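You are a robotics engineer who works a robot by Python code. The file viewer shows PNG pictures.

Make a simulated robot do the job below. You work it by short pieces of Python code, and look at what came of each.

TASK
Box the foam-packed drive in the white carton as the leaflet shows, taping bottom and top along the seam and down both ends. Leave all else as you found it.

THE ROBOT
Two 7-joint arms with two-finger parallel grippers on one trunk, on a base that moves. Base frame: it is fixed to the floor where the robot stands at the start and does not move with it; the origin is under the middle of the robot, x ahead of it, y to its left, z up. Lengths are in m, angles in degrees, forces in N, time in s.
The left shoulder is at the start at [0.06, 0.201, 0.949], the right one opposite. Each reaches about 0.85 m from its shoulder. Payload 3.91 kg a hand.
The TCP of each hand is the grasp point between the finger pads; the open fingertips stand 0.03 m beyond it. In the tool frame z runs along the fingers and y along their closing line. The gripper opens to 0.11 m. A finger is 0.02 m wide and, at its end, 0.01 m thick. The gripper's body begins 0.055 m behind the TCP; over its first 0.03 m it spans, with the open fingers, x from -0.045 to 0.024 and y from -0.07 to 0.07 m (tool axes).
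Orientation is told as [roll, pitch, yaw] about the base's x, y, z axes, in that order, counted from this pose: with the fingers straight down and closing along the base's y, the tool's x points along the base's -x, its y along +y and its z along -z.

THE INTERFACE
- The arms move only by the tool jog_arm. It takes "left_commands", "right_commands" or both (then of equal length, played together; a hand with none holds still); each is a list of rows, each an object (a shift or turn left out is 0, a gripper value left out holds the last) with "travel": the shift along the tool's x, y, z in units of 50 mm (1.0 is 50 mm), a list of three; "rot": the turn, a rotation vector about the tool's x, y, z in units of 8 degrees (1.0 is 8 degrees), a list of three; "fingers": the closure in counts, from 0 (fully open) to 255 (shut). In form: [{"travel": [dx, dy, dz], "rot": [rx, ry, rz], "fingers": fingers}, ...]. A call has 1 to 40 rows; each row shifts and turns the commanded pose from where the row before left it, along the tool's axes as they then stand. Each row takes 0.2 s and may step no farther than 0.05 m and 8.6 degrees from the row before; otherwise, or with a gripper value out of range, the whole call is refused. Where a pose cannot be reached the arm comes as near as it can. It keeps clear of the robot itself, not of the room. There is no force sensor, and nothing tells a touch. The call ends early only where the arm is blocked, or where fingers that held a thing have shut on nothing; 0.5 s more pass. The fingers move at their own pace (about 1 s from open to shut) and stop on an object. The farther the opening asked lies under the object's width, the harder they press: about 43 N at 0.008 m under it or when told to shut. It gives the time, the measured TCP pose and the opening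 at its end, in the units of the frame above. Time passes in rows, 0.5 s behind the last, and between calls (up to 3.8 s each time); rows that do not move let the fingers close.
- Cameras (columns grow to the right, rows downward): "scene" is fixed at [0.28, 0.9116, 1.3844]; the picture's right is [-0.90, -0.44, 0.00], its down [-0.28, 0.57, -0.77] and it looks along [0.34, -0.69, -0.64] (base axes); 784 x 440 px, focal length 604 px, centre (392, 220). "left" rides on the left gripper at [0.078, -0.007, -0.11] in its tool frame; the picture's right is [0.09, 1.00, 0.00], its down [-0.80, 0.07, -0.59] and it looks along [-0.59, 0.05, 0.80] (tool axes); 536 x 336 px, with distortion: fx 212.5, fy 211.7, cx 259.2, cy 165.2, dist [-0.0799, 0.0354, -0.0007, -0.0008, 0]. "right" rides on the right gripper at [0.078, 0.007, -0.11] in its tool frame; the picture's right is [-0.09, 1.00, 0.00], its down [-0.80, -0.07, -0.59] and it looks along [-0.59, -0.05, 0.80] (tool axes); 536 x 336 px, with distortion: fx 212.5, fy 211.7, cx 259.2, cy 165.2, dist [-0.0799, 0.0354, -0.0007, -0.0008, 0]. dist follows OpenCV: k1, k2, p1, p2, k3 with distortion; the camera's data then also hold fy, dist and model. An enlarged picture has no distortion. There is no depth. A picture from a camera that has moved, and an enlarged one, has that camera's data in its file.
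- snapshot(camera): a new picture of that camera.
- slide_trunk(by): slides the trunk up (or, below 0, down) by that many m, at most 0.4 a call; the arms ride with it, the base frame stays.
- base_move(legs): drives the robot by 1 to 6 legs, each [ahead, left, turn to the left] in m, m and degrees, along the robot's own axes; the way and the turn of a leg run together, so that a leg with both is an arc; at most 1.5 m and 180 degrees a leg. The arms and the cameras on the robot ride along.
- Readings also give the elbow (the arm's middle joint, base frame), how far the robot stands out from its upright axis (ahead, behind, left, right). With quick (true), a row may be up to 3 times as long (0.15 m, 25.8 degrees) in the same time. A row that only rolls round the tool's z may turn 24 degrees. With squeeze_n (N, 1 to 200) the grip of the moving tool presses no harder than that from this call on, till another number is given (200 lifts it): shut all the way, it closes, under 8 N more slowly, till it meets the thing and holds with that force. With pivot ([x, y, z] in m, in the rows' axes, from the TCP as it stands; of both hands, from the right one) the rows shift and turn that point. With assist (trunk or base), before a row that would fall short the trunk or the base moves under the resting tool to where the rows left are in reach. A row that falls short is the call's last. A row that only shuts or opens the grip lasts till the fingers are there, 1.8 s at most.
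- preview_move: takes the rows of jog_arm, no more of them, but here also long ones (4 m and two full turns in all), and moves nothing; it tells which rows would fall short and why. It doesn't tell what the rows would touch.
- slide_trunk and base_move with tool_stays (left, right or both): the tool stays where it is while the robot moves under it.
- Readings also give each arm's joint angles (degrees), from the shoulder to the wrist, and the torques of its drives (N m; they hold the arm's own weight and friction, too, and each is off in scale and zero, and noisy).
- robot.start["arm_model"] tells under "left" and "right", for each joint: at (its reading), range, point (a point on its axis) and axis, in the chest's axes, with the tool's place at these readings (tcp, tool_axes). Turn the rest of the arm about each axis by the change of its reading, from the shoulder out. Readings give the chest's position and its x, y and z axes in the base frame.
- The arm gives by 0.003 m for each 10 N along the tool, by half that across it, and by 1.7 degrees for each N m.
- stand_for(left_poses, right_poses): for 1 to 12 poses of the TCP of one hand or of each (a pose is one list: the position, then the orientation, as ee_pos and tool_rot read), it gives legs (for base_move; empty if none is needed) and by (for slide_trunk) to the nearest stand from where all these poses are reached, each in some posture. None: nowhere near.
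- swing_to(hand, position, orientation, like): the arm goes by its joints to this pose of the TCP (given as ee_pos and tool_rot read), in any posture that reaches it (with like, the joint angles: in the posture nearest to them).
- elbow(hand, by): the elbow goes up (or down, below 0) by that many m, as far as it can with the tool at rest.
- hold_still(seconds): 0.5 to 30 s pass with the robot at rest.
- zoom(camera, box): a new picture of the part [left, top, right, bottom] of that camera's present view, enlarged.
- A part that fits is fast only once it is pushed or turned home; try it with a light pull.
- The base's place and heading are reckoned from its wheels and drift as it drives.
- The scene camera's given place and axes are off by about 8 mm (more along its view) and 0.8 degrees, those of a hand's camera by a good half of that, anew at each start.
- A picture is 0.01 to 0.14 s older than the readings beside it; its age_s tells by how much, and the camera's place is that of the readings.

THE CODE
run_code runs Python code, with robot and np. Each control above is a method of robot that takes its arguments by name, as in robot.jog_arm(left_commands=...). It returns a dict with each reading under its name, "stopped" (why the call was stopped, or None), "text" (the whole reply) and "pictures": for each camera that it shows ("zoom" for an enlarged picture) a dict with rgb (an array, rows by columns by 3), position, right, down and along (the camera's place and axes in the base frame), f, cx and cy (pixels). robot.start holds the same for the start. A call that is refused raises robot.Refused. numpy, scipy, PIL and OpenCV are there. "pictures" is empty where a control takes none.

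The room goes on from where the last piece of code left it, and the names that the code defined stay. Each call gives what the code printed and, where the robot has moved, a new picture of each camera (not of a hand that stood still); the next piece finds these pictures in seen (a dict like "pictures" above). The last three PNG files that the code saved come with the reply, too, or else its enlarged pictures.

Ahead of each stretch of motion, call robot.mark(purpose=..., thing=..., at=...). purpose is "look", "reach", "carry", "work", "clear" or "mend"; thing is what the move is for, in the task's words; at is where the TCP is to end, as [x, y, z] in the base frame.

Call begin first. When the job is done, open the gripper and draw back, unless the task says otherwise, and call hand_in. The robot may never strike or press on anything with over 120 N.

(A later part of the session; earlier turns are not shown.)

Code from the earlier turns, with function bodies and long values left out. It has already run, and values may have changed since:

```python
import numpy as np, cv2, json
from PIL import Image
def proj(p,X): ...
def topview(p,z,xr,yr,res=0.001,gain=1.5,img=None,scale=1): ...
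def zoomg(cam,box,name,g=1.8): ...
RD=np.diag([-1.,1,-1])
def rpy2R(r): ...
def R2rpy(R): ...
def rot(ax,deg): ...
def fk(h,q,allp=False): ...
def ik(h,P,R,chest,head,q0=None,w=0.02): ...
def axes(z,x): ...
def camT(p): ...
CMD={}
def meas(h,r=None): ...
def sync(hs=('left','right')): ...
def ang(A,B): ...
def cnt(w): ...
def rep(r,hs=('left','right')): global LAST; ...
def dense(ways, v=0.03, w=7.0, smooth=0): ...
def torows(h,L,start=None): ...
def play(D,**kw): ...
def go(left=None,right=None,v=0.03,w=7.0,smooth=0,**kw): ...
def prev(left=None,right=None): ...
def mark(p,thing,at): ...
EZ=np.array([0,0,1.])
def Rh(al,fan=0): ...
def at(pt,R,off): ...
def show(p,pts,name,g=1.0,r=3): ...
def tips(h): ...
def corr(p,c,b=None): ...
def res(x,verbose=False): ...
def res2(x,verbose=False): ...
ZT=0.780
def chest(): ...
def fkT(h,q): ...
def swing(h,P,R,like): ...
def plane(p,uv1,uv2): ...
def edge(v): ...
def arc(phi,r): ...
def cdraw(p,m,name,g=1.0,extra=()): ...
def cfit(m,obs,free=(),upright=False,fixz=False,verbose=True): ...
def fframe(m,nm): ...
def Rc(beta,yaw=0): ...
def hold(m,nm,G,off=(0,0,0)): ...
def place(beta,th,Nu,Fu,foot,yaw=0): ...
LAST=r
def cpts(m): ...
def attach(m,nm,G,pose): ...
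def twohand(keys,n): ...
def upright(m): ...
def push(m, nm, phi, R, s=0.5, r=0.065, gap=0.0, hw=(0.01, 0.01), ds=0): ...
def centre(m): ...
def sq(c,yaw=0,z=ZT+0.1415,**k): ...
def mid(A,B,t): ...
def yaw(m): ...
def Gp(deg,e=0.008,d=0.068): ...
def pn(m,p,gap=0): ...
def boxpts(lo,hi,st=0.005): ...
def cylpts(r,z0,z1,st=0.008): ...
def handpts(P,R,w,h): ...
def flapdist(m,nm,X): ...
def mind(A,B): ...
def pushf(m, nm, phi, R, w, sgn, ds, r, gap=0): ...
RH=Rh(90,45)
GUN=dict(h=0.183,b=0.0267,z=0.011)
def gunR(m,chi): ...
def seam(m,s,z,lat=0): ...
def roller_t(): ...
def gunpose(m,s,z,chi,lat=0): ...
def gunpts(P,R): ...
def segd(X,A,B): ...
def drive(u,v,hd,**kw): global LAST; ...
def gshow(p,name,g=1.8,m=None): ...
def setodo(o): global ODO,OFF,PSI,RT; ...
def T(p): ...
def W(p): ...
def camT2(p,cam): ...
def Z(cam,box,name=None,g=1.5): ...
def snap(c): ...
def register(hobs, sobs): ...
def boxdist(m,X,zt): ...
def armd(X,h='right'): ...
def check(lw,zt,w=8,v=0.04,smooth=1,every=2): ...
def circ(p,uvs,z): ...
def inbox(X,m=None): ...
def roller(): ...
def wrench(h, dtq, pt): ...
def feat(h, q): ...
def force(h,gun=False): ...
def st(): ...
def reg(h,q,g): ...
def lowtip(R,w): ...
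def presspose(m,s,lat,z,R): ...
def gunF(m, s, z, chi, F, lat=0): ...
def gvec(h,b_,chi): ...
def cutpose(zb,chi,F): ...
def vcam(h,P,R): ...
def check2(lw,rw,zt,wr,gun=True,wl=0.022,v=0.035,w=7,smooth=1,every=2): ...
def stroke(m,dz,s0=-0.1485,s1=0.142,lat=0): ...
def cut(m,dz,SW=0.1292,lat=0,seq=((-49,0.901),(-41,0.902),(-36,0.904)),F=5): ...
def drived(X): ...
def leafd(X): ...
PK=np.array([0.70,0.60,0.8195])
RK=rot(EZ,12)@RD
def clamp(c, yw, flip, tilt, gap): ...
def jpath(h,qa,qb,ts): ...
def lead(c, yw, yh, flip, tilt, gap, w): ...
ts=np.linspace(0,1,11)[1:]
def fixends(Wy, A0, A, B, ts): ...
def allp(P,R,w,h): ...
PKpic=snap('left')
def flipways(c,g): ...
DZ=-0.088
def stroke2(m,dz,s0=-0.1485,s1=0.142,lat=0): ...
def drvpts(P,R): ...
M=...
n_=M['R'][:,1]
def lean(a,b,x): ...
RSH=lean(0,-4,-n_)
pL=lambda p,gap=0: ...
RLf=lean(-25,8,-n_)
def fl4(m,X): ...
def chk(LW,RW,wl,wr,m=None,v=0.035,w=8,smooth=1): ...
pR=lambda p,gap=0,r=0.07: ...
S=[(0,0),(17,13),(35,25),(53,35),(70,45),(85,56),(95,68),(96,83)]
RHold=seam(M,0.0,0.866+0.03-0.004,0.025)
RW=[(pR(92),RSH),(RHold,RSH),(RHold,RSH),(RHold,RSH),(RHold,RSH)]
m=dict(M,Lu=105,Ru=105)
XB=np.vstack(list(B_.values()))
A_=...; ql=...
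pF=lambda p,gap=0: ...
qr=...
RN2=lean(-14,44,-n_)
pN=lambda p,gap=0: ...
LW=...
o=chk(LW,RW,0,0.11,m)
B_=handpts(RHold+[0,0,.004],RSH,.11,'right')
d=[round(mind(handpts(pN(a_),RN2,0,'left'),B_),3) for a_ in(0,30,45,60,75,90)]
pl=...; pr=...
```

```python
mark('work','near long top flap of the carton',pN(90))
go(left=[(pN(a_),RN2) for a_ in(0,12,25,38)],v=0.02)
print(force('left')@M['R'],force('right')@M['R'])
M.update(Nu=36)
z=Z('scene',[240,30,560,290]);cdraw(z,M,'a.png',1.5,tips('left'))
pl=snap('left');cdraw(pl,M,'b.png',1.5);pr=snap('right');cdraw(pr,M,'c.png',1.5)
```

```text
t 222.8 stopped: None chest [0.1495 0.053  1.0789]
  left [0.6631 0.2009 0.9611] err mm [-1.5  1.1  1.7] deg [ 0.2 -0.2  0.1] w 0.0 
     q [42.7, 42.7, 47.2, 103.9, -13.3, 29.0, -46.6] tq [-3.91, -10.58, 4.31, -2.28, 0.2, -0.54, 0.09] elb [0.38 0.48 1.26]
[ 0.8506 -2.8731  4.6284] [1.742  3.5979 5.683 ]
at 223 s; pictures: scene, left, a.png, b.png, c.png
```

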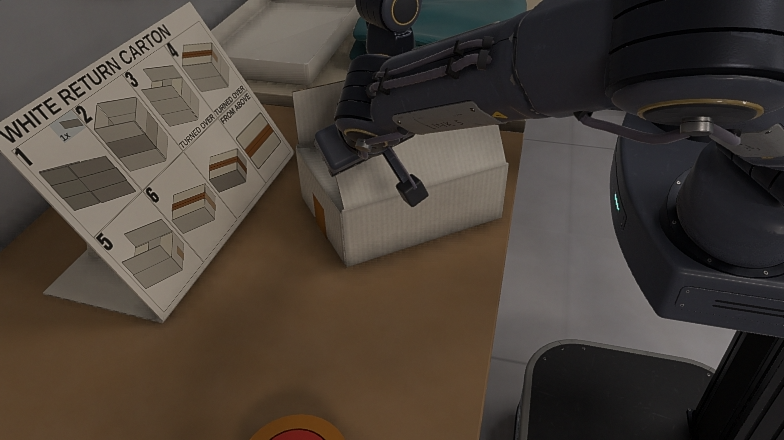

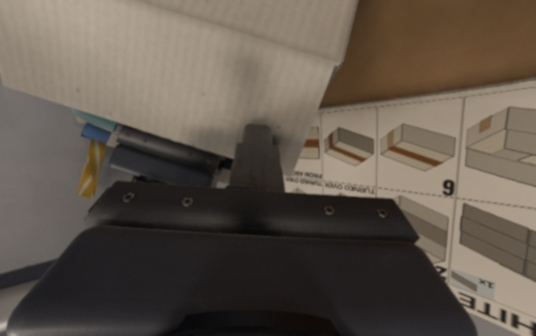

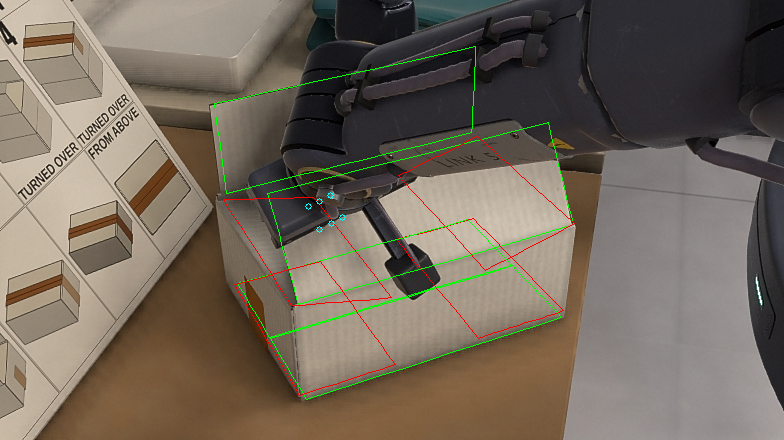

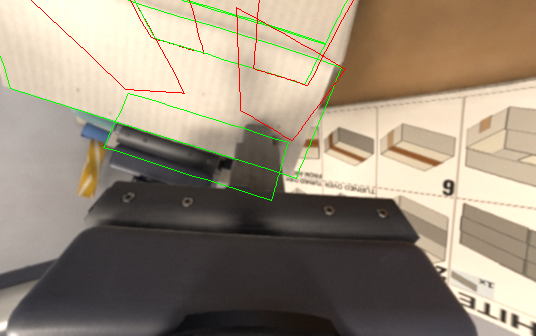

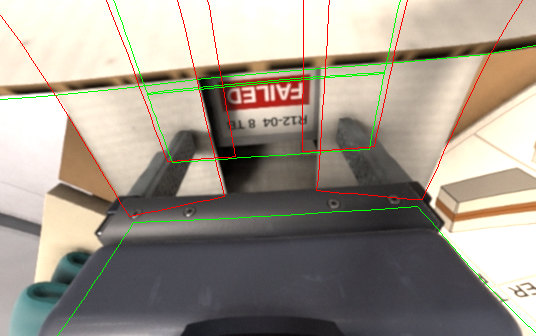

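```python
pF=lambda p,gap=0:pushf(M,'Fu',p,RH,0.09,1,0.095,0.064,gap)-[0,0,0.002]
F0=pF(0,0.007)
LW=[(pN(a_),RN2) for a_ in(51,64,77,90,90,90,90,90)]
RW=[(RHold,RSH)]*3+[(RHold+[0,0,0.012],RSH),(seam(M,0.005,0.975,0.03),mid(RSH,RH,0.08),0.09),(seam(M,0.028,1.027,0.058),mid(RSH,RH,0.5)),(np.r_[F0[:2],1.018]+0.008*n_,mid(RSH,RH,0.95)),(F0,RH)]
D=dense({'left':LW,'right':RW},0.03,8,1);o=[]
for (p,r,_),(p2,r2,_) in zip(D['left'],D['right']):
    A_=handpts(p,r,0,'left');B_=handpts(p2,r2,0.095,'right');o.append([round(1000*mind(A_,B_)),round(1000*flapdist(M,'Fu',np.vstack(list(B_.values()))))])
print(o)
if np.min(o)>=7:
    go(left=LW[:4],right=RW[:4],v=0.02)
    mark('reach','far long top flap of the carton',F0)
    go(right=RW[4:],v=0.03,w=8,smooth=1)
    print(force('left')@M['R'],force('right')@M['R'])
    M.update(Nu=89,Lu=90,Ru=90)
    z=Z('scene',[240,30,560,290]);cdraw(z,M,'a.png',1.5,tips('right'))
    pl=snap('left');cdraw(pl,M,'b.png',1.5);pr=snap('right');cdraw(pr,M,'c.png',1.5)
```

```text
[[32, 14], [27, 14], [24, 14], [27, 14], [39, 17], [45, 36], [55, 47], [73, 41], [93, 31], [110, 27], [110, 25], [113, 20], [115, 21], [119, 27], [117, 22], [106, 12], [99, 9]]
t 224.1 stopped: None chest [0.1501 0.0523 1.0788]
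  left [0.6799 0.1788 0.9185] err mm [ 0.4 -2.5  2.8] deg [-0.2 -0.7 -0.1] w 0.0 
     q [38.0, 50.0, 42.5, 101.2, -16.2, 23.8, -46.6] tq [-1.6, -12.78, 1.21, -1.18, -0.35, 0.48, 0.25] elb [0.41 0.48 1.23]
  right [0.655  0.0625 0.9077] err mm [ 0.  -0.9  3.7] deg [ 0.  -0.6  0.3] w 0.1097 
     q [-11.3, 57.6, 20.3, 80.9, -37.9, 59.1, 99.6] tq [-6.71, -14.34, 4.73, -3.29, 0.48, -0.1, 0.06] elb [ 0.49 -0.16  1.27]
t 227.2 stopped: None chest [0.1518 0.052  1.0787]
  right [0.7293 0.039  0.9721] err mm [-1.7  1.4  3.4] deg [ 0.1 -0.1 -0. ] w 0.0907 
     q [13.6, 57.3, 34.9, 73.5, -5.1, 51.3, 99.2] tq [-7.11, -16.95, 6.21, -3.57, 0.76, -0.1, -0.01] elb [ 0.48 -0.27  1.23]
[0.6001 3.0616 5.3065] [-0.0463  0.2334 -0.229 ]
at 227 s; pictures: scene, right, left, a.png, b.png, c.png
```

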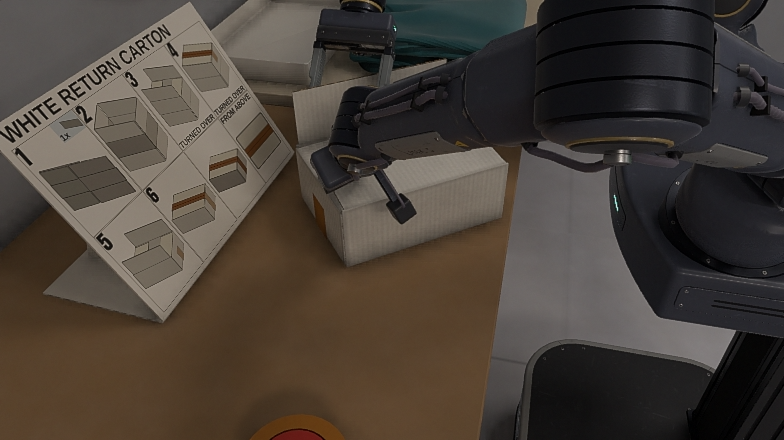

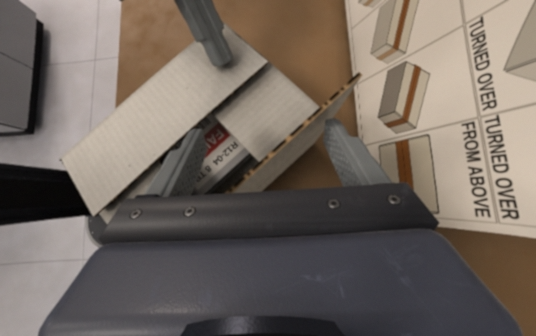

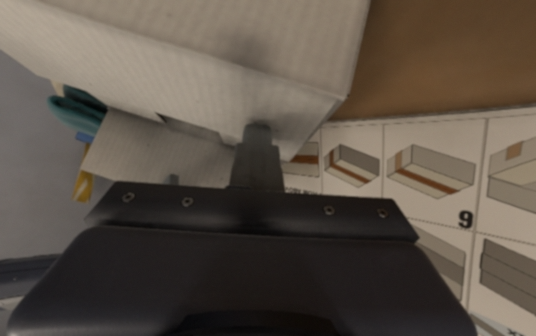

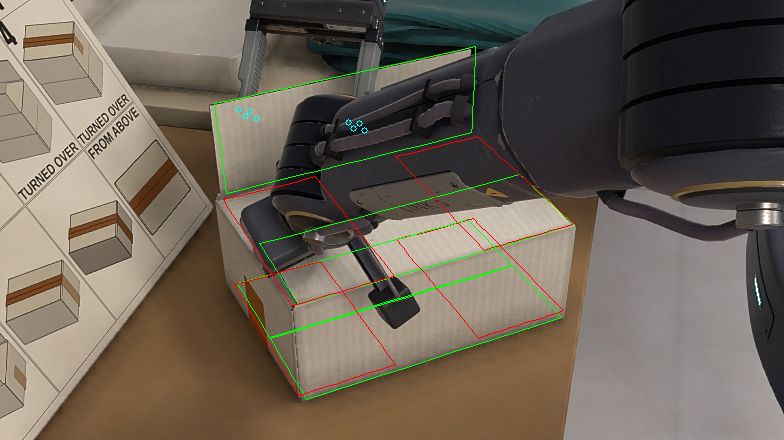

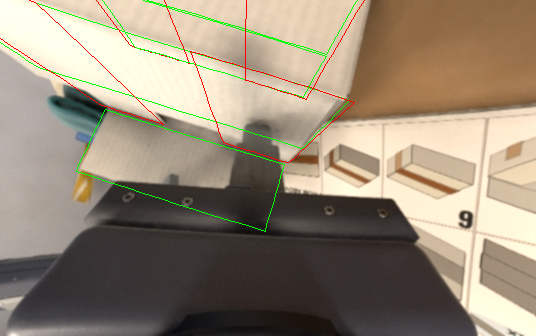

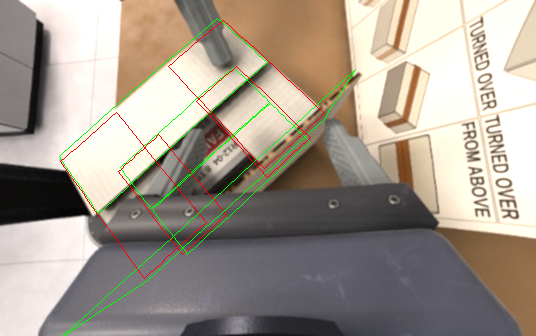

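```python
FE=pF(90)-[0,0,0.005]
mark('work','far long top flap of the carton',FE)
go(right=[(pF(a_)-[0,0,0.001],RH) for a_ in(0,12,25,38,51,64,77,87)]+[(FE,RH)],v=0.02)
print(force('left')@M['R'],force('right')@M['R'])
M.update(Fu=90,Nu=90)
print([inbox(x).round(4) for x in tips('right')])
z=Z('scene',[240,30,560,290]);cdraw(z,M,'a.png',1.5,tips('right'))
pl=snap('left');cdraw(pl,M,'b.png',1.5);pr=snap('right');cdraw(pr,M,'c.png',1.2)
```

```text
t 229.4 stopped: None chest [0.1515 0.0521 1.0788]
  right [0.6804 0.099  0.9152] err mm [ 0.4 -1.5  7. ] deg [ 0.3 -0.7 -0.3] w 0.0908 
     q [9.7, 60.5, 32.3, 85.5, -5.0, 34.2, 100.6] tq [-6.48, -11.03, 3.87, -0.64, -0.07, 0.55, -0.07] elb [ 0.5  -0.25  1.22]
[ 0.2674  0.4915 -0.4172] [0.2677 3.1371 9.3928]
[array([ 0.0163, -0.0263,  0.8864]), array([ 0.0086, -0.0326,  0.8863]), array([ 0.0251, -0.0373,  0.9007]), array([ 0.0173, -0.0436,  0.9005]), array([0.0866, 0.0312, 0.8876]), array([0.0943, 0.0375, 0.8877]), array([0.0954, 0.0202, 0.9018]), array([0.1031, 0.0265, 0.9019])]
at 229 s; pictures: scene, right, a.png, b.png, c.png
```

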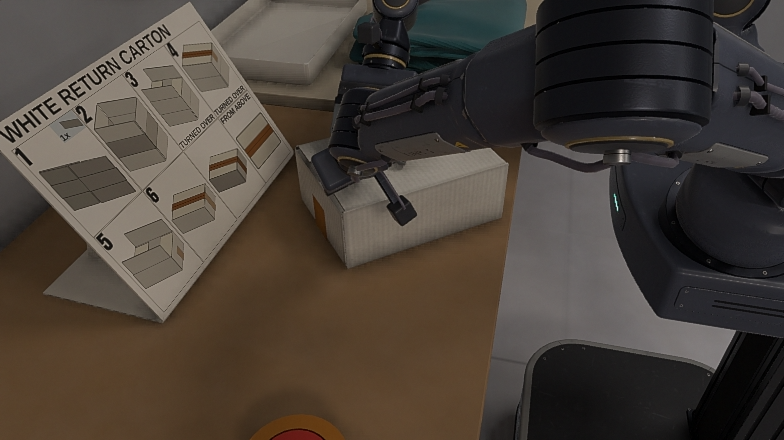

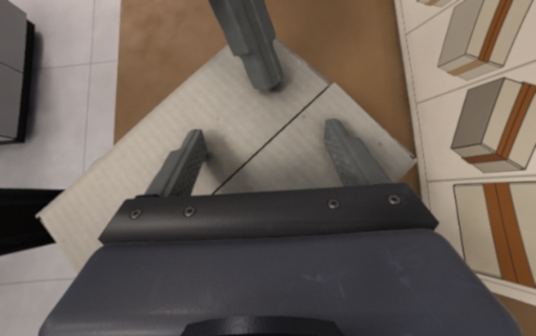

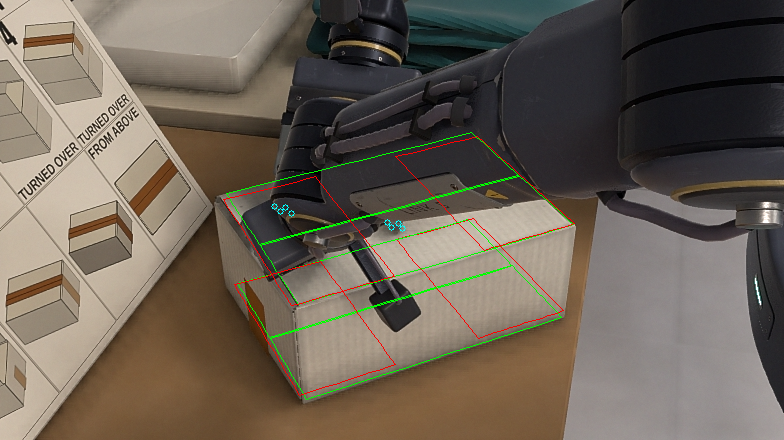

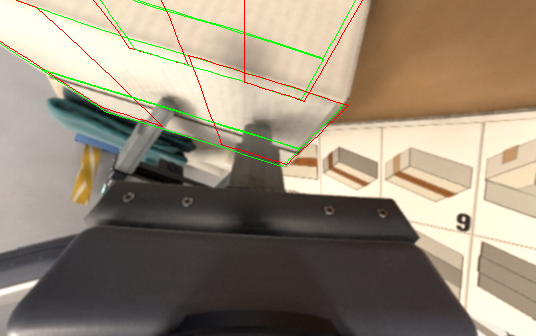

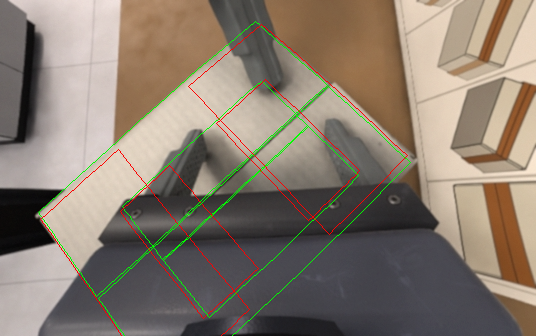

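```python
A,Bq,C=stroke2(M,DZ);Ct=cut(M,DZ,seq=((-38,0.913),(-30,0.916)),F=4.5)
keys=[gunpose(M,-0.16,0.92,0),A[0],A[-1],Bq[3],Bq[7],Bq[-1],C[-1],Ct[-1]]
ch,hd=chest()
for dzc in(0,-0.088):
  for q0_ in([0,50,0,120,-70,-90,30],[0,50,0,120,110,90,-150]):
    q=q0_;print(dzc,q0_)
    for wp in keys:
        s_=ik('left',wp[0],wp[1],ch+[0,0,dzc],hd,q);q=s_[0];print('   ',wp[0].round(3),q,s_[1],s_[2].round(2))
print(LAST['text'][-900:])
```

```text
0 [0, 50, 0, 120, -70, -90, 30]
    [ 0.482 -0.031  1.1  ] [-37.  31.   5. 146.  -8. -72. -15.] 0.0 [0.35 0.25 1.39]
    [ 0.482 -0.03   1.003] [-31.  59.   1. 144. -17. -96. -26.] 0.0 [0.46 0.17 1.29]
    [0.525 0.005 1.07 ] [-25.  36.  -2. 143. -26. -74. -17.] 0.0 [0.39 0.27 1.37]
    [0.603 0.068 1.077] [-11.  32.  -7. 132. -49. -66.   7.] 0.0 [0.38 0.32 1.36]
    [0.714 0.158 1.069] [  1.  38. -11. 108. -70. -65.  51.] 0.0 [0.42 0.35 1.33]
    [0.818 0.242 1.032] [ 11.  53. -12.  79. -80. -69.  91.] 0.0 [0.47 0.37 1.26]
    [0.846 0.264 0.938] [ 17.  68. -10.  63. -82. -72.  99.] 0.0 [0.51 0.38 1.17]
    [0.792 0.221 1.001] [ 12.  53.  -9.  86. -78. -69.  63.] 0.0 [0.48 0.37 1.25]
0 [0, 50, 0, 120, 110, 90, -150]
    [ 0.482 -0.031  1.1  ] [ -93.   52.  -62.  146.  164.   80. -148.] 0.0043 [0.2  0.07 1.37]
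    [ 0.482 -0.03   1.003] [ -61.   64.  -34.  143.  164.  102. -172.] 0.0131 [0.36 0.05 1.31]
    [0.525 0.005 1.07 ] [ -70.   53.  -52.  143.  157.   90. -162.] 0.0 [0.3  0.09 1.36]
    [0.603 0.068 1.077] [ -52.   49.  -57.  132.  138.   90. -149.] 0.0 [0.37 0.14 1.36]
    [0.714 0.158 1.069] [ -27.   49.  -50.  108.  123.   87. -118.] 0.0 [0.44 0.22 1.33]
    [0.818 0.242 1.032] [ -5.  59. -39.  79. 116.  84. -84.] 0.0 [0.5  0.29 1.25]
    [0.846 0.264 0.938] [  8.  71. -29.  63. 112.  81. -78.] 0.0 [0.53 0.33 1.17]
    [0.792 0.221 1.001] [   1.   56.  -27.   86.  111.   79. -114.] 0.0 [0.49 0.32 1.25]
-0.088 [0, 50, 0, 120, -70, -90, 30]
    [ 0.482 -0.031  1.1  ] [-35.  10.  13. 141.  -1. -46. -15.] 0.0 [0.26 0.33 1.32]
    [ 0.482 -0.03   1.003] [-33.  34.   8. 147.  -8. -74. -23.] 0.0 [0.37 0.25 1.29]
    [0.525 0.005 1.07 ] [-26.  15.   5. 141. -23. -51. -10.] 0.0 [0.29 0.33 1.31]
    [0.603 0.068 1.077] [-12.  15.  -0. 129. -52. -49.  20.] 0.0 [0.3  0.35 1.3 ]
    [0.714 0.158 1.069] [  0.  26.  -6. 107. -76. -56.  64.] 0.0 [0.36 0.36 1.28]
    [0.818 0.242 1.032] [  9.  43.  -9.  79. -86. -64. 101.] 0.0 [0.44 0.37 1.21]
    [0.846 0.264 0.938] [ 15.  57.  -8.  69. -86. -68. 105.] 0.0 [0.48 0.39 1.14]
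    [0.792 0.221 1.001] [ 10.  42.  -7.  87. -83. -64.  72.] 0.0 [0.43 0.37 1.21]
-0.088 [0, 50, 0, 120, 110, 90, -150]
    [ 0.482 -0.031  1.1  ] [-105.   21.  -65.  141.  164.   49. -166.] 0.0 [0.18 0.25 1.33]
    [ 0.482 -0.03   1.003] [ -81.   45.  -49.  146.  164.   80. -166.] 0.0057 [0.25 0.11 1.3 ]
    [0.525 0.005 1.07 ] [ -92.   35.  -72.  141.  147.   67. -154.] 0.0 [0.21 0.16 1.32]
    [0.603 0.068 1.077] [ -69.   34.  -71.  129.  129.   74. -138.] 0.0 [0.28 0.18 1.31]
    [0.714 0.158 1.069] [ -38.   40.  -60.  107.  118.   81. -106.] 0.0 [0.38 0.22 1.28]
    [0.818 0.242 1.032] [-12.  51. -47.  79. 114.  82. -74.] 0.0 [0.47 0.27 1.21]
    [0.846 0.264 0.938] [  1.  62. -36.  69. 113.  82. -71.] 0.0 [0.51 0.31 1.14]
    [0.792 0.221 1.001] [  -8.   47.  -35.   87.  111.   78. -104.] 0.0 [0.46 0.3  1.22]
t: 229.4
left_ee_pos: [0.624, 0.3253, 0.9175]
left_tool_rot: [-18.3, -41.5, -25.9]
left_gripper_width: 0.0
left_joint angles: [37.8, 49.7, 42.0, 101.3, -16.3, 24.0, -46.3]
left_joint torques: [-4.75, -13.01, 5.14, -2.27, 0.33, -0.33, 0.1]
left_elbow: [0.2983, 0.5577, 1.2296]
right_ee_pos: [0.6422, 0.2459, 0.9152]
right_tool_rot: [1.0, 45.3, -76.9]
right_gripper_width: 0.0908
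right_joint angles: [9.7, 60.5, 32.3, 85.5, -5.0, 34.2, 100.6]
right_joint torques: [-6.48, -11.03, 3.87, -0.64, -0.07, 0.55, -0.07]
right_elbow: [0.5404, -0.1349, 1.2167]
right joints allow a turn about the tool's z of: [110.0, -310.0]
trunk travel left (down, up): [-0.523, 0.067]
robot x, y, heading: [0.1331, 0.0867, 12.7]
stands out: [0.593, 0.287, 0.507, 0.384]
chest position: [0.1365, 0.0841, 1.0788]
chest axes: [[0.9752, 0.2214, -0.0021], [-0.2214, 0.9752, -0.0002], [0.002, 0.0006, 1.0]]
at 229 s; pictures: none, as the robot has not moved
```

```python
Pl,Rl=CMD['left']
LW=[(Pl-0.03*Rl[:,2],mid(Rl,RK,0.03)),(np.array([0.655,0.30,0.955]),mid(Rl,RK,0.3),0.05),(np.array([0.69,0.54,0.935]),mid(Rl,RK,0.92)),(PK+[0,0,0.085],RK)]
Hr=handpts(*meas('right'),0.09,'right');d=[round(1000*mind(handpts(p,r,0.05,'left'),Hr)) for p,r,_ in dense({'left':LW},0.04,8,1)['left']];print(d)
if min(d)>15:
    mark('reach','tape gun',PK)
    go(left=LW,v=0.04,w=8,smooth=1);print(force('right')@M['R'])
    pl=snap('left');Image.fromarray(np.vstack([np.asarray(PKpic['rgb']),np.asarray(pl['rgb'])]).astype(np.uint8)).save('a.png')
    pr=snap('right');show(pr,[],'b.png',1.2)
    z=Z('scene',[240,30,560,290],'c.png')
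```

```text
[32, 57, 88, 119, 151, 185, 220, 253, 287, 320, 348, 375, 400, 412]
t 232.6 stopped: None chest [0.1508 0.0533 1.0776]
  left [0.6978 0.6005 0.9064] err mm [-2.2  0.5  1.9] deg [ 0.  -0.1  0.4] w 0.05 
     q [35.7, 53.8, 8.2, 45.6, -25.0, 71.3, -13.2] tq [-5.02, -17.51, 1.06, -5.18, -0.12, 0.05, 0.11] elb [0.43 0.47 1.21]
[0.0395 2.6944 8.6601]
at 233 s; pictures: scene, left, a.png, b.png, c.png
```

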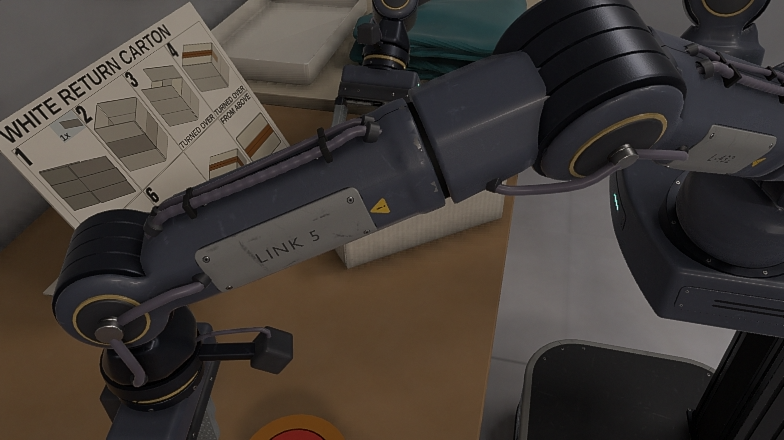

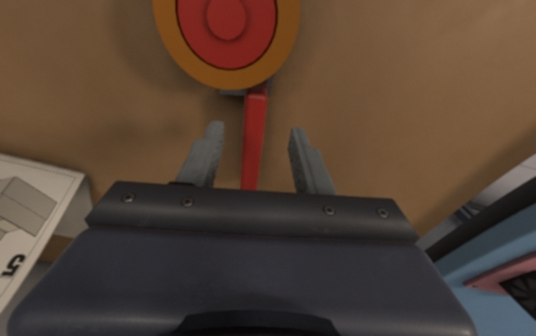

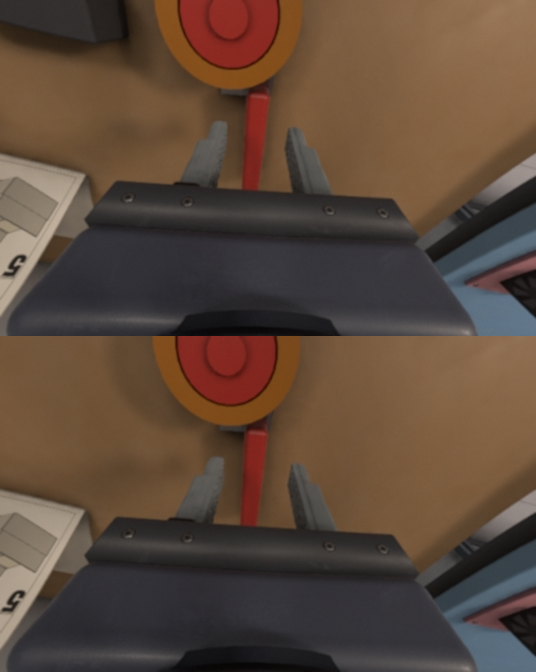

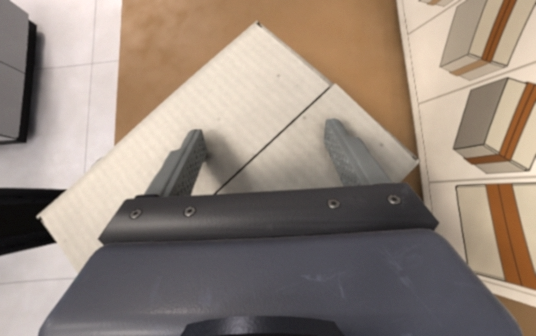

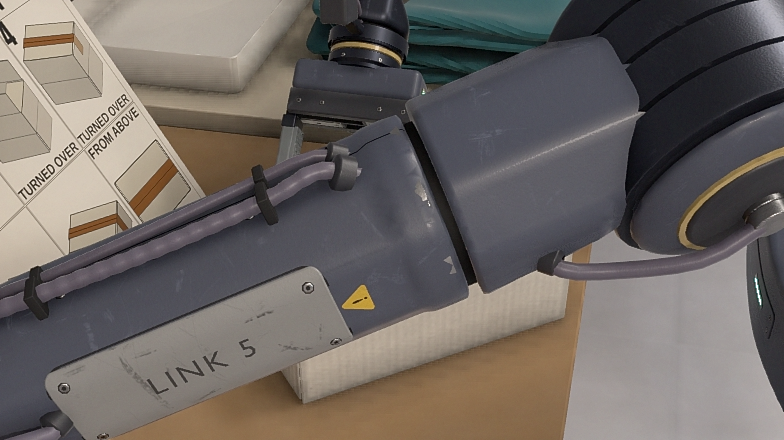

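```python
PG=PK+[0.0005,-0.001,-0.001]
go(left=[(PG+[0,0,0.02],RK),(PG,RK,None,1),(PG,RK,0.0,1)])
pl=snap('left');gshow(pl,'a.png')
mm=cfit(M,[(pr,{'Nu0c':(259,20),'Nu1c':(37,216),'Fu3c':(419,161)})],upright=True,fixz=True);print(inbox(centre(mm)),yaw(mm))
qa=ik('left',PK+[0,0,0.06],RK,*chest(),LAST['left_joint angles'])[0]
G0=gunpose(M,-0.165,0.925,0);qb=ik('left',*G0,*chest(),[-37,31,5,146,-8,-72,-15])[0]
for p,r in jpath('left',qa,qb,ts):
    G_={**gunpts(p,r),**handpts(p,r,.022,'left')};X=np.vstack(list(G_.values()))
    print(p.round(3),r[:,2].round(2),[round(1000*x) for x in(boxdist(M,X,0.888),armd(X),mind(G_,Hr),leafd(X),X[:,2].min()-ZT)])
```

```text
t 234.9 stopped: None chest [0.151  0.0532 1.0776]
  left [0.7002 0.5995 0.8211] err mm [-0.3  0.5  2.6] deg [0.1 0.  0. ] w 0.0216 
     q [37.3, 62.2, 6.9, 44.6, -25.3, 63.6, -13.2] tq [-4.88, -18.28, 1.06, -4.58, -0.14, 0.0, 0.11] elb [0.44 0.48 1.16]
res mm [ 1.1 -1.1 -0.2  0.7 -0.9  0.1]
{'P': array([0.6862, 0.2329, 0.834 ]), 'R': array([[-0.775,  0.632, -0.   ],
       [-0.632, -0.775,  0.   ],
       [ 0.   ,  0.   ,  1.   ]]), 'th': 90, 'Nd': 90, 'Fd': 90, 'Ld': 90, 'Rd': 90, 'Lu': 90, 'Ru': 90, 'Nu': 90, 'Fu': 90}
[0.0007 0.0028 0.8855] -50.804353135265146
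[0.759 0.513 0.883] [ 0.18 -0.02 -0.98] [194, 454, 310, 132, 32]
[0.797 0.419 0.897] [ 0.34 -0.07 -0.94] [115, 371, 224, 44, 14]
[0.814 0.321 0.917] [ 0.48 -0.15 -0.86] [40, 284, 135, 46, 7]
[0.808 0.227 0.942] [ 0.59 -0.26 -0.77] [0, 196, 44, 75, 9]
[0.781 0.141 0.97 ] [ 0.66 -0.37 -0.65] [0, 109, 0, 125, 19]
[0.737 0.069 1.   ] [ 0.7  -0.48 -0.52] [0, 35, 1, 167, 35]
[0.68  0.014 1.029] [ 0.71 -0.58 -0.39] [0, -11, 1, 200, 56]
[ 0.615 -0.022  1.057] [ 0.7  -0.67 -0.25] [0, -20, 1, 245, 81]
[ 0.545 -0.038  1.084] [ 0.67 -0.73 -0.12] [0, 23, 53, 298, 108]
[ 0.477 -0.036  1.11 ] [ 0.62 -0.78  0.02] [41, 75, 99, 355, 137]
at 235 s; pictures: scene, left, a.png
```

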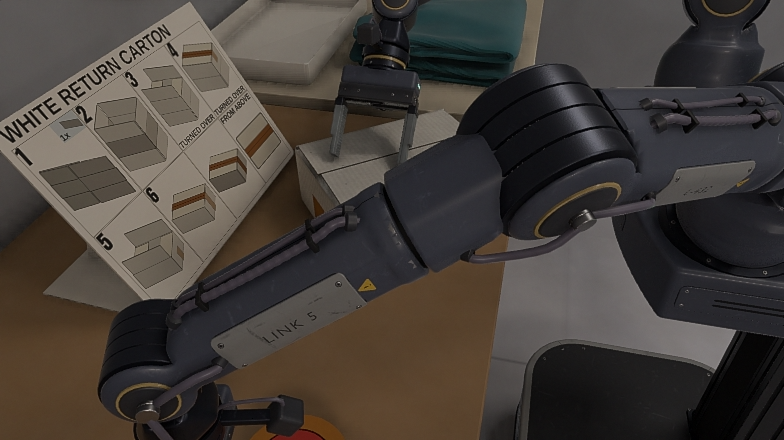

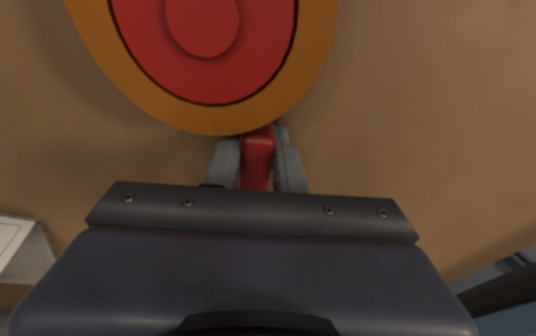

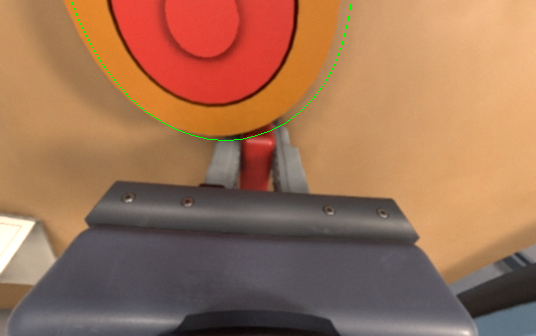

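```python
M=mm;GUN.update(h=0.181,z=0.0125)
G0=gunpose(M,-0.168,0.925,2);qb=ik('left',*G0,*chest(),[-37,31,5,146,-8,-72,-15])[0]
q1_=[22,32,6,98,-8,12,-12];q2_=[-4,24,6,140,-4,-58,-13]
Wy=[(PK+[0,0,0.06],RK)]+jpath('left',qa,q1_,[.33,.66,1])+jpath('left',q1_,q2_,[.25,.5,.75,1])+jpath('left',q2_,qb,[.33,.66])+[G0]
for p,r in Wy:
    G_={**gunpts(p,r),**handpts(p,r,.022,'left')};X=np.vstack(list(G_.values()))
    print(p.round(3),r[:,2].round(2),[round(1000*x) for x in(boxdist(M,X,0.888),armd(X),mind(G_,Hr),leafd(X),X[:,2].min()-ZT)],X[:,0].min().round(3))
A,Bq,C=stroke2(M,DZ)
prev(left=Wy+[A[0],A[-1],Bq[3],Bq[7],Bq[-1],C[-1]])
```

```text
[0.7  0.6  0.88] [ 0.  0. -1.] [277, 532, 382, 247, 58] 0.503
[0.737 0.525 0.896] [ 0.23 -0.03 -0.97] [202, 464, 315, 164, 34] 0.543
[0.747 0.449 0.923] [ 0.43 -0.08 -0.9 ] [126, 390, 241, 121, 24] 0.565
[0.731 0.379 0.954] [ 0.6  -0.11 -0.79] [53, 316, 166, 150, 25] 0.548
[0.729 0.309 0.974] [ 0.73 -0.15 -0.67] [0, 252, 98, 174, 22] 0.517
[0.708 0.247 1.   ] [ 0.83 -0.2  -0.52] [0, 191, 51, 214, 32] 0.477
[0.672 0.196 1.03 ] [ 0.9  -0.26 -0.35] [0, 132, 16, 228, 53] 0.428
[0.622 0.16  1.063] [ 0.94 -0.31 -0.18] [0, 90, 1, 254, 83] 0.374
[0.587 0.082 1.08 ] [ 0.87 -0.48 -0.11] [0, 55, 2, 274, 101] 0.349
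[0.537 0.015 1.093] [ 0.77 -0.64 -0.06] [9, 59, 35, 307, 117] 0.318
[ 0.472 -0.041  1.105] [ 0.63 -0.77  0.  ] [38, 77, 100, 352, 133] 0.282
every row is in reach
at 235 s; pictures: scene
```

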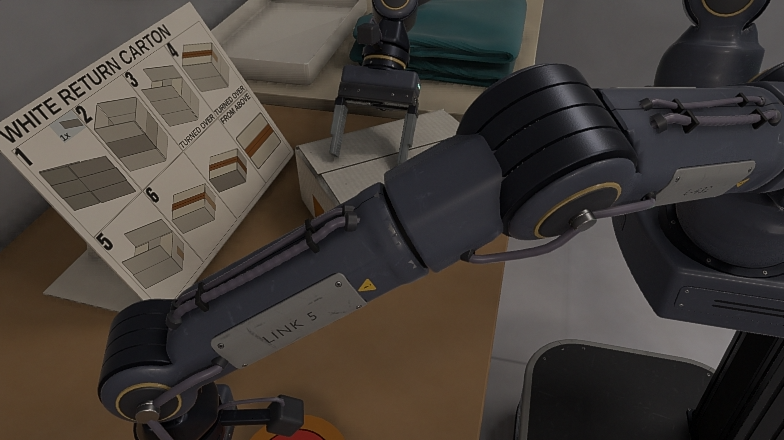

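```python
def Rg(az,el): return rot(EZ,az)@rot([0,1,0],-(90-el))@RD
Wy=[(PK+[0,0,0.05],RK),(np.array([0.69,0.53,0.95]),Rg(12,70)),(np.array([0.665,0.44,1.03]),Rg(10,42)),(np.array([0.625,0.34,1.10]),Rg(2,16)),(np.array([0.545,0.16,1.135]),Rg(-26,3)),(np.array([0.49,0.02,1.125]),Rg(-44,0)),G0]
q=qa
for p,r,_ in dense({'left':Wy},0.04,8,1)['left'][::2]:
    G_={**gunpts(p,r),**handpts(p,r,.022,'left')};X=np.vstack(list(G_.values()));s_=ik('left',p,r,*chest(),q);q=s_[0]
    print(p.round(3),[round(1000*x) for x in(boxdist(M,X,0.888),armd(X),mind(G_,Hr),leafd(X),X[:,2].min()-ZT)],q,s_[1])
prev(left=Wy+[A[0],A[-1],Bq[3],Bq[7],Bq[-1],C[-1]])
```

```text
[0.7   0.599 0.831] [276, 541, 385, 235, 10] [ 37.  61.   6.  45. -24.  65. -14.] 0.0
[0.698 0.588 0.883] [265, 521, 370, 239, 53] [ 36.  53.   6.  53. -23.  62. -12.] 0.0
[0.692 0.542 0.937] [221, 467, 325, 227, 64] [ 34.  37.   7.  77. -24.  42.  -6.] 0.0
[0.681 0.496 0.98 ] [180, 420, 284, 235, 69] [ 31.  25.   6.  95. -26.  23.  -0.] 0.0
[0.668 0.451 1.02 ] [146, 375, 246, 264, 77] [ 15.  16.  -9. 111. -28.   3.   6.] 0.0
[0.65  0.402 1.056] [121, 329, 208, 293, 92] [  3.   9. -17. 123. -11. -14. -10.] 0.0
[0.63  0.353 1.091] [112, 281, 176, 304, 116] [ -0.   4. -14. 134. -10. -31. -13.] 0.0
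[0.605 0.295 1.109] [106, 222, 129, 308, 131] [ -3.   1. -11. 141. -14. -39. -11.] 0.0
[0.578 0.235 1.12 ] [81, 170, 97, 316, 143] [ -6.  -0.  -8. 146. -18. -44.  -9.] 0.0
[0.552 0.175 1.132] [56, 135, 77, 326, 156] [-11.   1.  -3. 150. -18. -50. -10.] 0.0
[0.524 0.108 1.131] [49, 118, 50, 337, 157] [-15.   7.   6. 152. -11. -57. -14.] 0.001
[0.497 0.037 1.126] [44, 100, 61, 350, 152] [-24.  17.  12. 151.  -5. -64. -18.] 0.0
[ 0.477 -0.026  1.11 ] [35, 79, 90, 352, 137] [-31.  29.  15. 147.  -2. -70. -22.] 0.0
every row is in reach
at 235 s; pictures: scene
```

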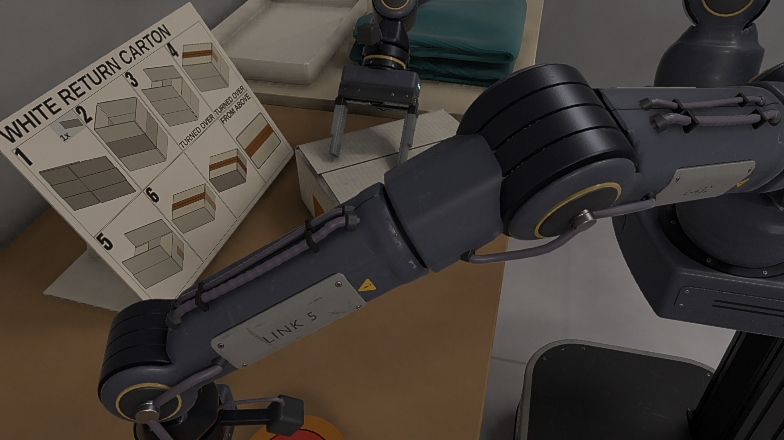

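```python
mark('carry','tape gun',G0[0])
go(left=Wy[:4],v=0.04,w=8,smooth=1)
P,R=meas('left');uv=proj(snap('scene'),P+R@roller_t());print(uv)
zg=Z('scene',[uv[0]-90,max(0,uv[1]-70),uv[0]+90,uv[1]+40]);gshow(zg,'a.png')
z=Z('scene',[240,30,560,290]);cdraw(z,M,'b.png',1.5)
zl=Z('left',[100,0,400,180],'c.png')
```

```text
t 238.3 stopped: None chest [0.1507 0.0528 1.078 ]
  left [0.6248 0.3387 1.1013] err mm [-0.2 -1.3  1.3] deg [0.2 0.4 0.4] w 0.0216 
     q [-39.5, 4.6, -52.5, 136.0, -10.2, -34.9, -10.3] tq [-2.15, -2.65, 1.75, -6.08, -0.2, -1.85, 0.26] elb [0.23 0.35 1.4 ]
[388.5938 270.5622]
at 238 s; pictures: scene, left, a.png, b.png, c.png
```

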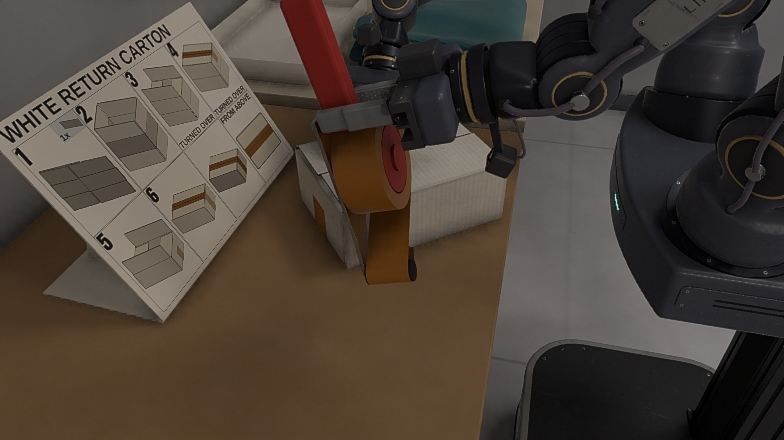

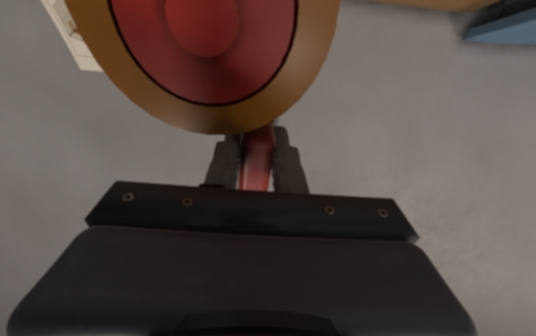

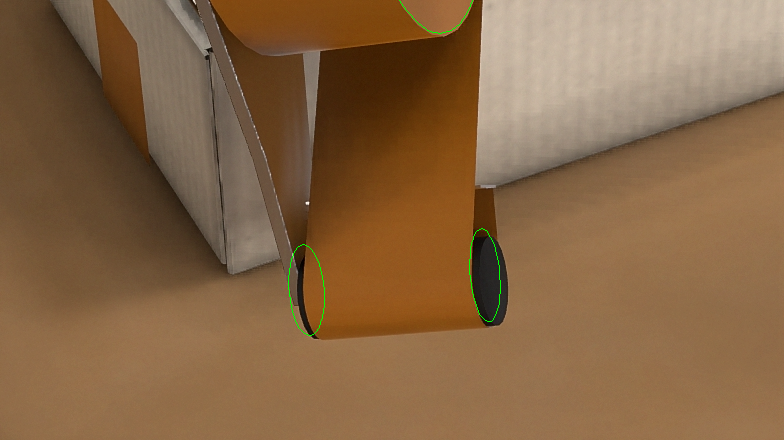

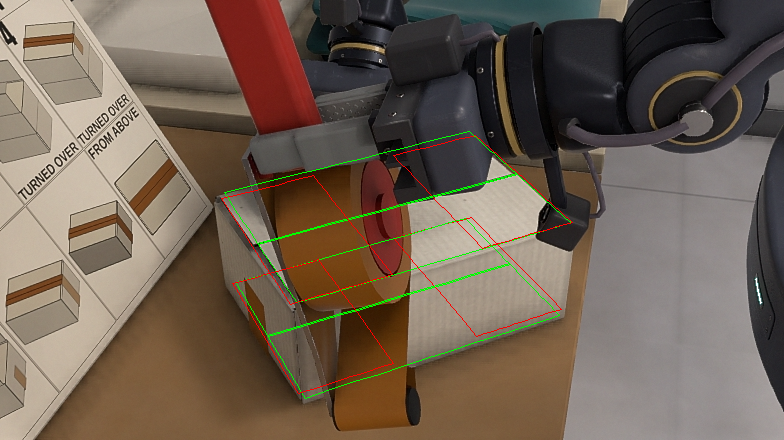

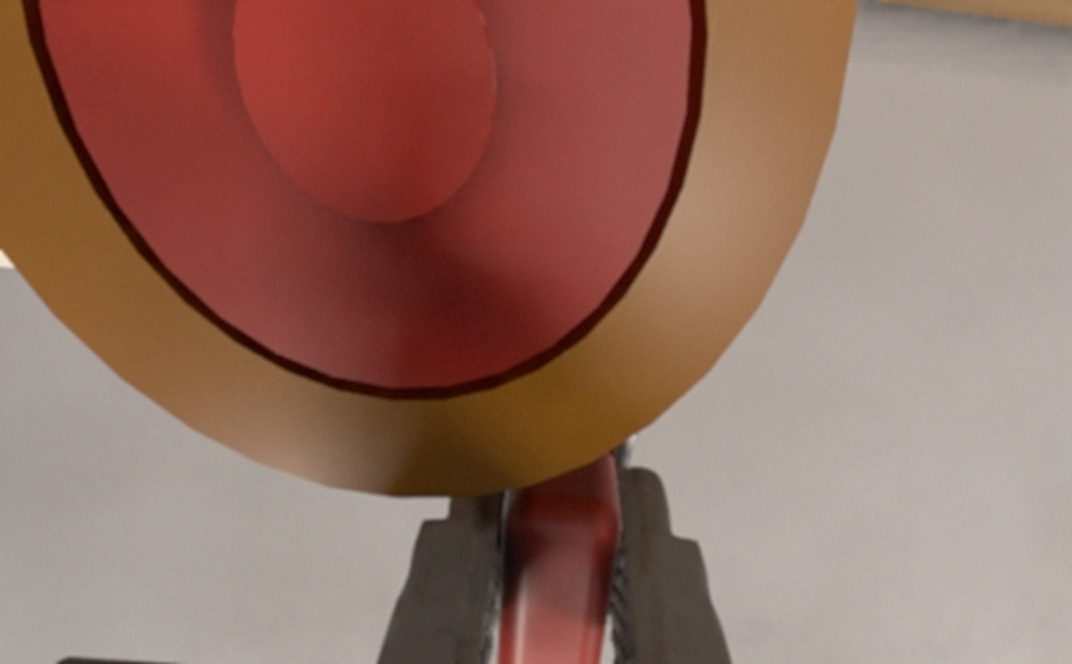

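```python
GUN.update(z=0.011)
G0=gunpose(M,-0.168,0.905,2)
Wy=[(np.array([0.595,0.26,1.102]),Rg(-10,2)),(np.array([0.545,0.15,1.106]),Rg(-28,-3)),(np.array([0.492,0.02,1.103]),Rg(-45,-2)),G0]
q=LAST['left_joint angles'];DD=dense({'left':Wy},0.04,8,1)['left']
for p,r,_ in DD:
    G_={**gunpts(p,r),**handpts(p,r,.022,'left')};X=np.vstack(list(G_.values()));s_=ik('left',p,r,*chest(),q);q=s_[0]
    print(p.round(3),[round(1000*x) for x in(boxdist(M,X,0.888),armd(X),mind(G_,Hr))],q,s_[1])
A,Bq,C=stroke2(M,DZ)
prev(left=DD+[A[0],A[-1],Bq[3],Bq[7],Bq[-1],C[-1]])
```

```text
[0.62  0.327 1.1  ] [108, 254, 158] [-37.   6. -51. 138. -16. -41.  -5.] 0.0
[0.61  0.3   1.101] [98, 226, 132] [-35.   9. -49. 142. -20. -51.  -3.] 0.0
[0.6   0.273 1.102] [81, 200, 109] [-33.  13. -47. 145. -22. -62.  -1.] 0.0
[0.589 0.246 1.102] [63, 175, 91] [-33.  16. -44. 147. -24. -69.  -1.] 0.0
[0.576 0.219 1.104] [46, 153, 75] [-33.  17. -42. 149. -25. -72.  -1.] 0.0
[0.564 0.191 1.104] [32, 136, 60] [-34.  18. -39. 151. -25. -75.  -2.] 0.0
[0.551 0.164 1.106] [26, 125, 48] [-32.  20. -32. 152. -25. -78.  -4.] 0.0011
[0.538 0.134 1.106] [25, 119, 32] [-18.  20. -11. 152. -23. -76. -10.] 0.0053
[0.525 0.101 1.105] [23, 115, 29] [ -4.  22.  11. 152. -19. -74. -18.] 0.0069
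[0.512 0.069 1.104] [22, 109, 41] [  0.  26.  25. 152. -14. -73. -25.] 0.005
[0.499 0.036 1.103] [21, 99, 56] [ -5.  30.  27. 152. -10. -75. -28.] 0.0
[0.487 0.005 1.098] [17, 90, 75] [-10.  34.  29. 150.  -7. -75. -31.] 0.0
[ 0.478 -0.026  1.089] [18, 83, 97] [-14.  39.  30. 148.  -4. -76. -34.] 0.0
[ 0.473 -0.042  1.085] [26, 78, 108] [-16.  42.  30. 146.  -3. -76. -35.] 0.0
left hand would fall short: row 8, 9 (row 8: joint 4 at its end (1 is at the shoulder); short by 0.011 m and 1.0 degrees; another posture of the arm reaches the last pose; with assist the robot looks for a place from which the rows are in reach)
at 238 s; pictures: scene
```

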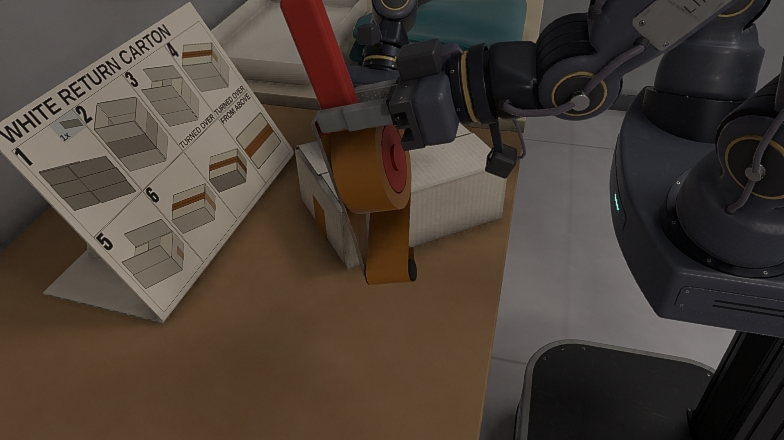

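```python
Wy=[(np.array([0.60,0.255,1.104]),Rg(-28,4)),(np.array([0.545,0.14,1.108]),Rg(-56,-2)),(np.array([0.495,0.02,1.106]),Rg(-57,-2)),G0]
q=LAST['left_joint angles'];DD=dense({'left':Wy},0.04,8,1)['left']
for p,r,_ in DD:
    G_={**gunpts(p,r),**handpts(p,r,.022,'left')};X=np.vstack(list(G_.values()));s_=ik('left',p,r,*chest(),q);q=s_[0]
    print(p.round(3),[round(1000*x) for x in(boxdist(M,X,0.888),armd(X),mind(G_,Hr))],q,s_[1])
prev(left=DD+[A[0],A[-1],Bq[3],Bq[7],Bq[-1],C[-1]])
```

```text
[0.622 0.332 1.1  ] [110, 258, 163] [-36.   6. -52. 137. -20. -38.  -3.] 0.0
[0.617 0.314 1.101] [105, 240, 145] [-33.   6. -51. 138. -31. -43.   4.] 0.0
[0.612 0.298 1.102] [99, 223, 130] [-30.   8. -50. 138. -41. -49.   9.] 0.0
[0.607 0.28  1.103] [85, 207, 118] [-27.  10. -49. 138. -48. -55.  13.] 0.0
[0.602 0.264 1.104] [70, 193, 108] [-24.  12. -48. 138. -55. -61.  15.] 0.0
[0.593 0.241 1.104] [51, 177, 97] [-22.  14. -46. 138. -60. -66.  16.] 0.0
[0.579 0.212 1.106] [33, 162, 80] [-21.  15. -43. 139. -65. -70.  17.] 0.0
[0.566 0.183 1.106] [25, 154, 52] [-20.  16. -40. 139. -68. -73.  17.] 0.0
[0.552 0.154 1.108] [26, 148, 29] [-19.  18. -36. 139. -71. -76.  16.] 0.0
[0.539 0.125 1.108] [26, 129, 18] [-20.  19. -31. 141. -69. -76.  14.] 0.0
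[0.526 0.095 1.107] [25, 112, 28] [-23.  20. -27. 144. -62. -74.  10.] 0.0
[0.514 0.065 1.107] [25, 100, 42] [-27.  22. -22. 146. -53. -73.   5.] 0.0
[0.501 0.035 1.106] [24, 92, 56] [-31.  24. -17. 147. -43. -72.   1.] 0.0
[0.49  0.005 1.101] [19, 87, 76] [-37.  28. -12. 148. -29. -74.  -5.] 0.0
[ 0.479 -0.026  1.09 ] [18, 82, 98] [-44.  34.  -7. 147. -13. -76. -10.] 0.0
[ 0.473 -0.042  1.085] [26, 78, 108] [-48.  37.  -4. 146.  -5. -78. -13.] 0.0
every row is in reach
at 238 s; pictures: scene
```

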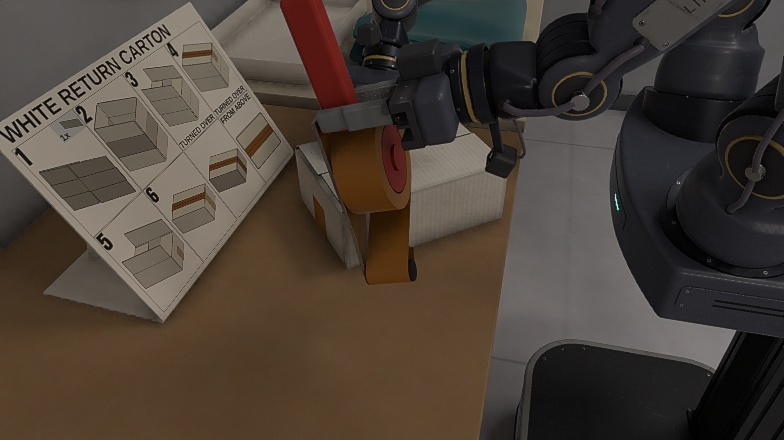

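```python
G0=gunpose(M,-0.172,0.912,3);G1=gunpose(M,-0.168,0.835,4)
Wy=[(np.array([0.595,0.258,1.105]),Rg(-28,4)),(np.array([0.53,0.145,1.109]),Rg(-56,-2)),(np.array([0.488,0.02,1.107]),Rg(-57,-2)),G0,G1]
DD=dense({'left':Wy},0.04,8,1)['left'];o=[]
for p,r,_ in DD:
    G_={**gunpts(p,r),**handpts(p,r,.022,'left')};X=np.vstack(list(G_.values()));o.append([round(1000*x) for x in(boxdist(M,X,0.888),armd(X),mind(G_,Hr))])
print(np.min(o,0))
txt=robot.preview_move(left_commands=torows('left',[(p,r,None) for p,r,*_ in DD+[A[0],A[-1],Bq[3],Bq[7],Bq[-1],C[-1]]]))['text'];print(txt)
if np.min(o)>=18 and txt.startswith('every'):
    mark('carry','tape gun',G1[0])
    go(left=Wy,right=[(FE,RH)]*4+[(FE-[0,0,0.004],RH)],v=0.04,w=8,smooth=1);st()
    z=Z('scene',[380,40,620,260]);gshow(z,'a.png')
    pl=snap('left');cdraw(pl,M,'b.png',1.5);pr=snap('right');cdraw(pr,M,'c.png',1.2)
```

```text
[22 80 32]
every row is in reach
t 242.9 stopped: None chest [0.1503 0.0522 1.0789]
  left [ 0.4683 -0.0477  1.0137] err mm [-0.1 -1.8  0.5] deg [ 0.5  0.  -0.1] w 0.0216 
     q [-55.7, 59.2, -13.9, 143.9, -3.9, -97.0, -6.5] tq [-2.53, -11.78, -0.28, -0.54, -0.18, -2.04, 0.22] elb [0.37 0.09 1.32]
  right [0.6788 0.0995 0.9128] err mm [-1.2 -1.   8.6] deg [ 0.7 -0.2  0. ] w 0.0909 
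     q [9.8, 61.6, 32.4, 84.7, -4.8, 34.8, 100.0] tq [-4.41, -11.26, 1.38, -1.14, -0.86, 0.1, -0.1] elb [ 0.5  -0.25  1.21]
  roller [-0.1683  0.0002  0.8357] F gun [ 0.3  0.7 -0.4] F right [-0.4 -0.6 13.1] w 0.0216
at 243 s; pictures: scene, left, a.png, b.png, c.png
```

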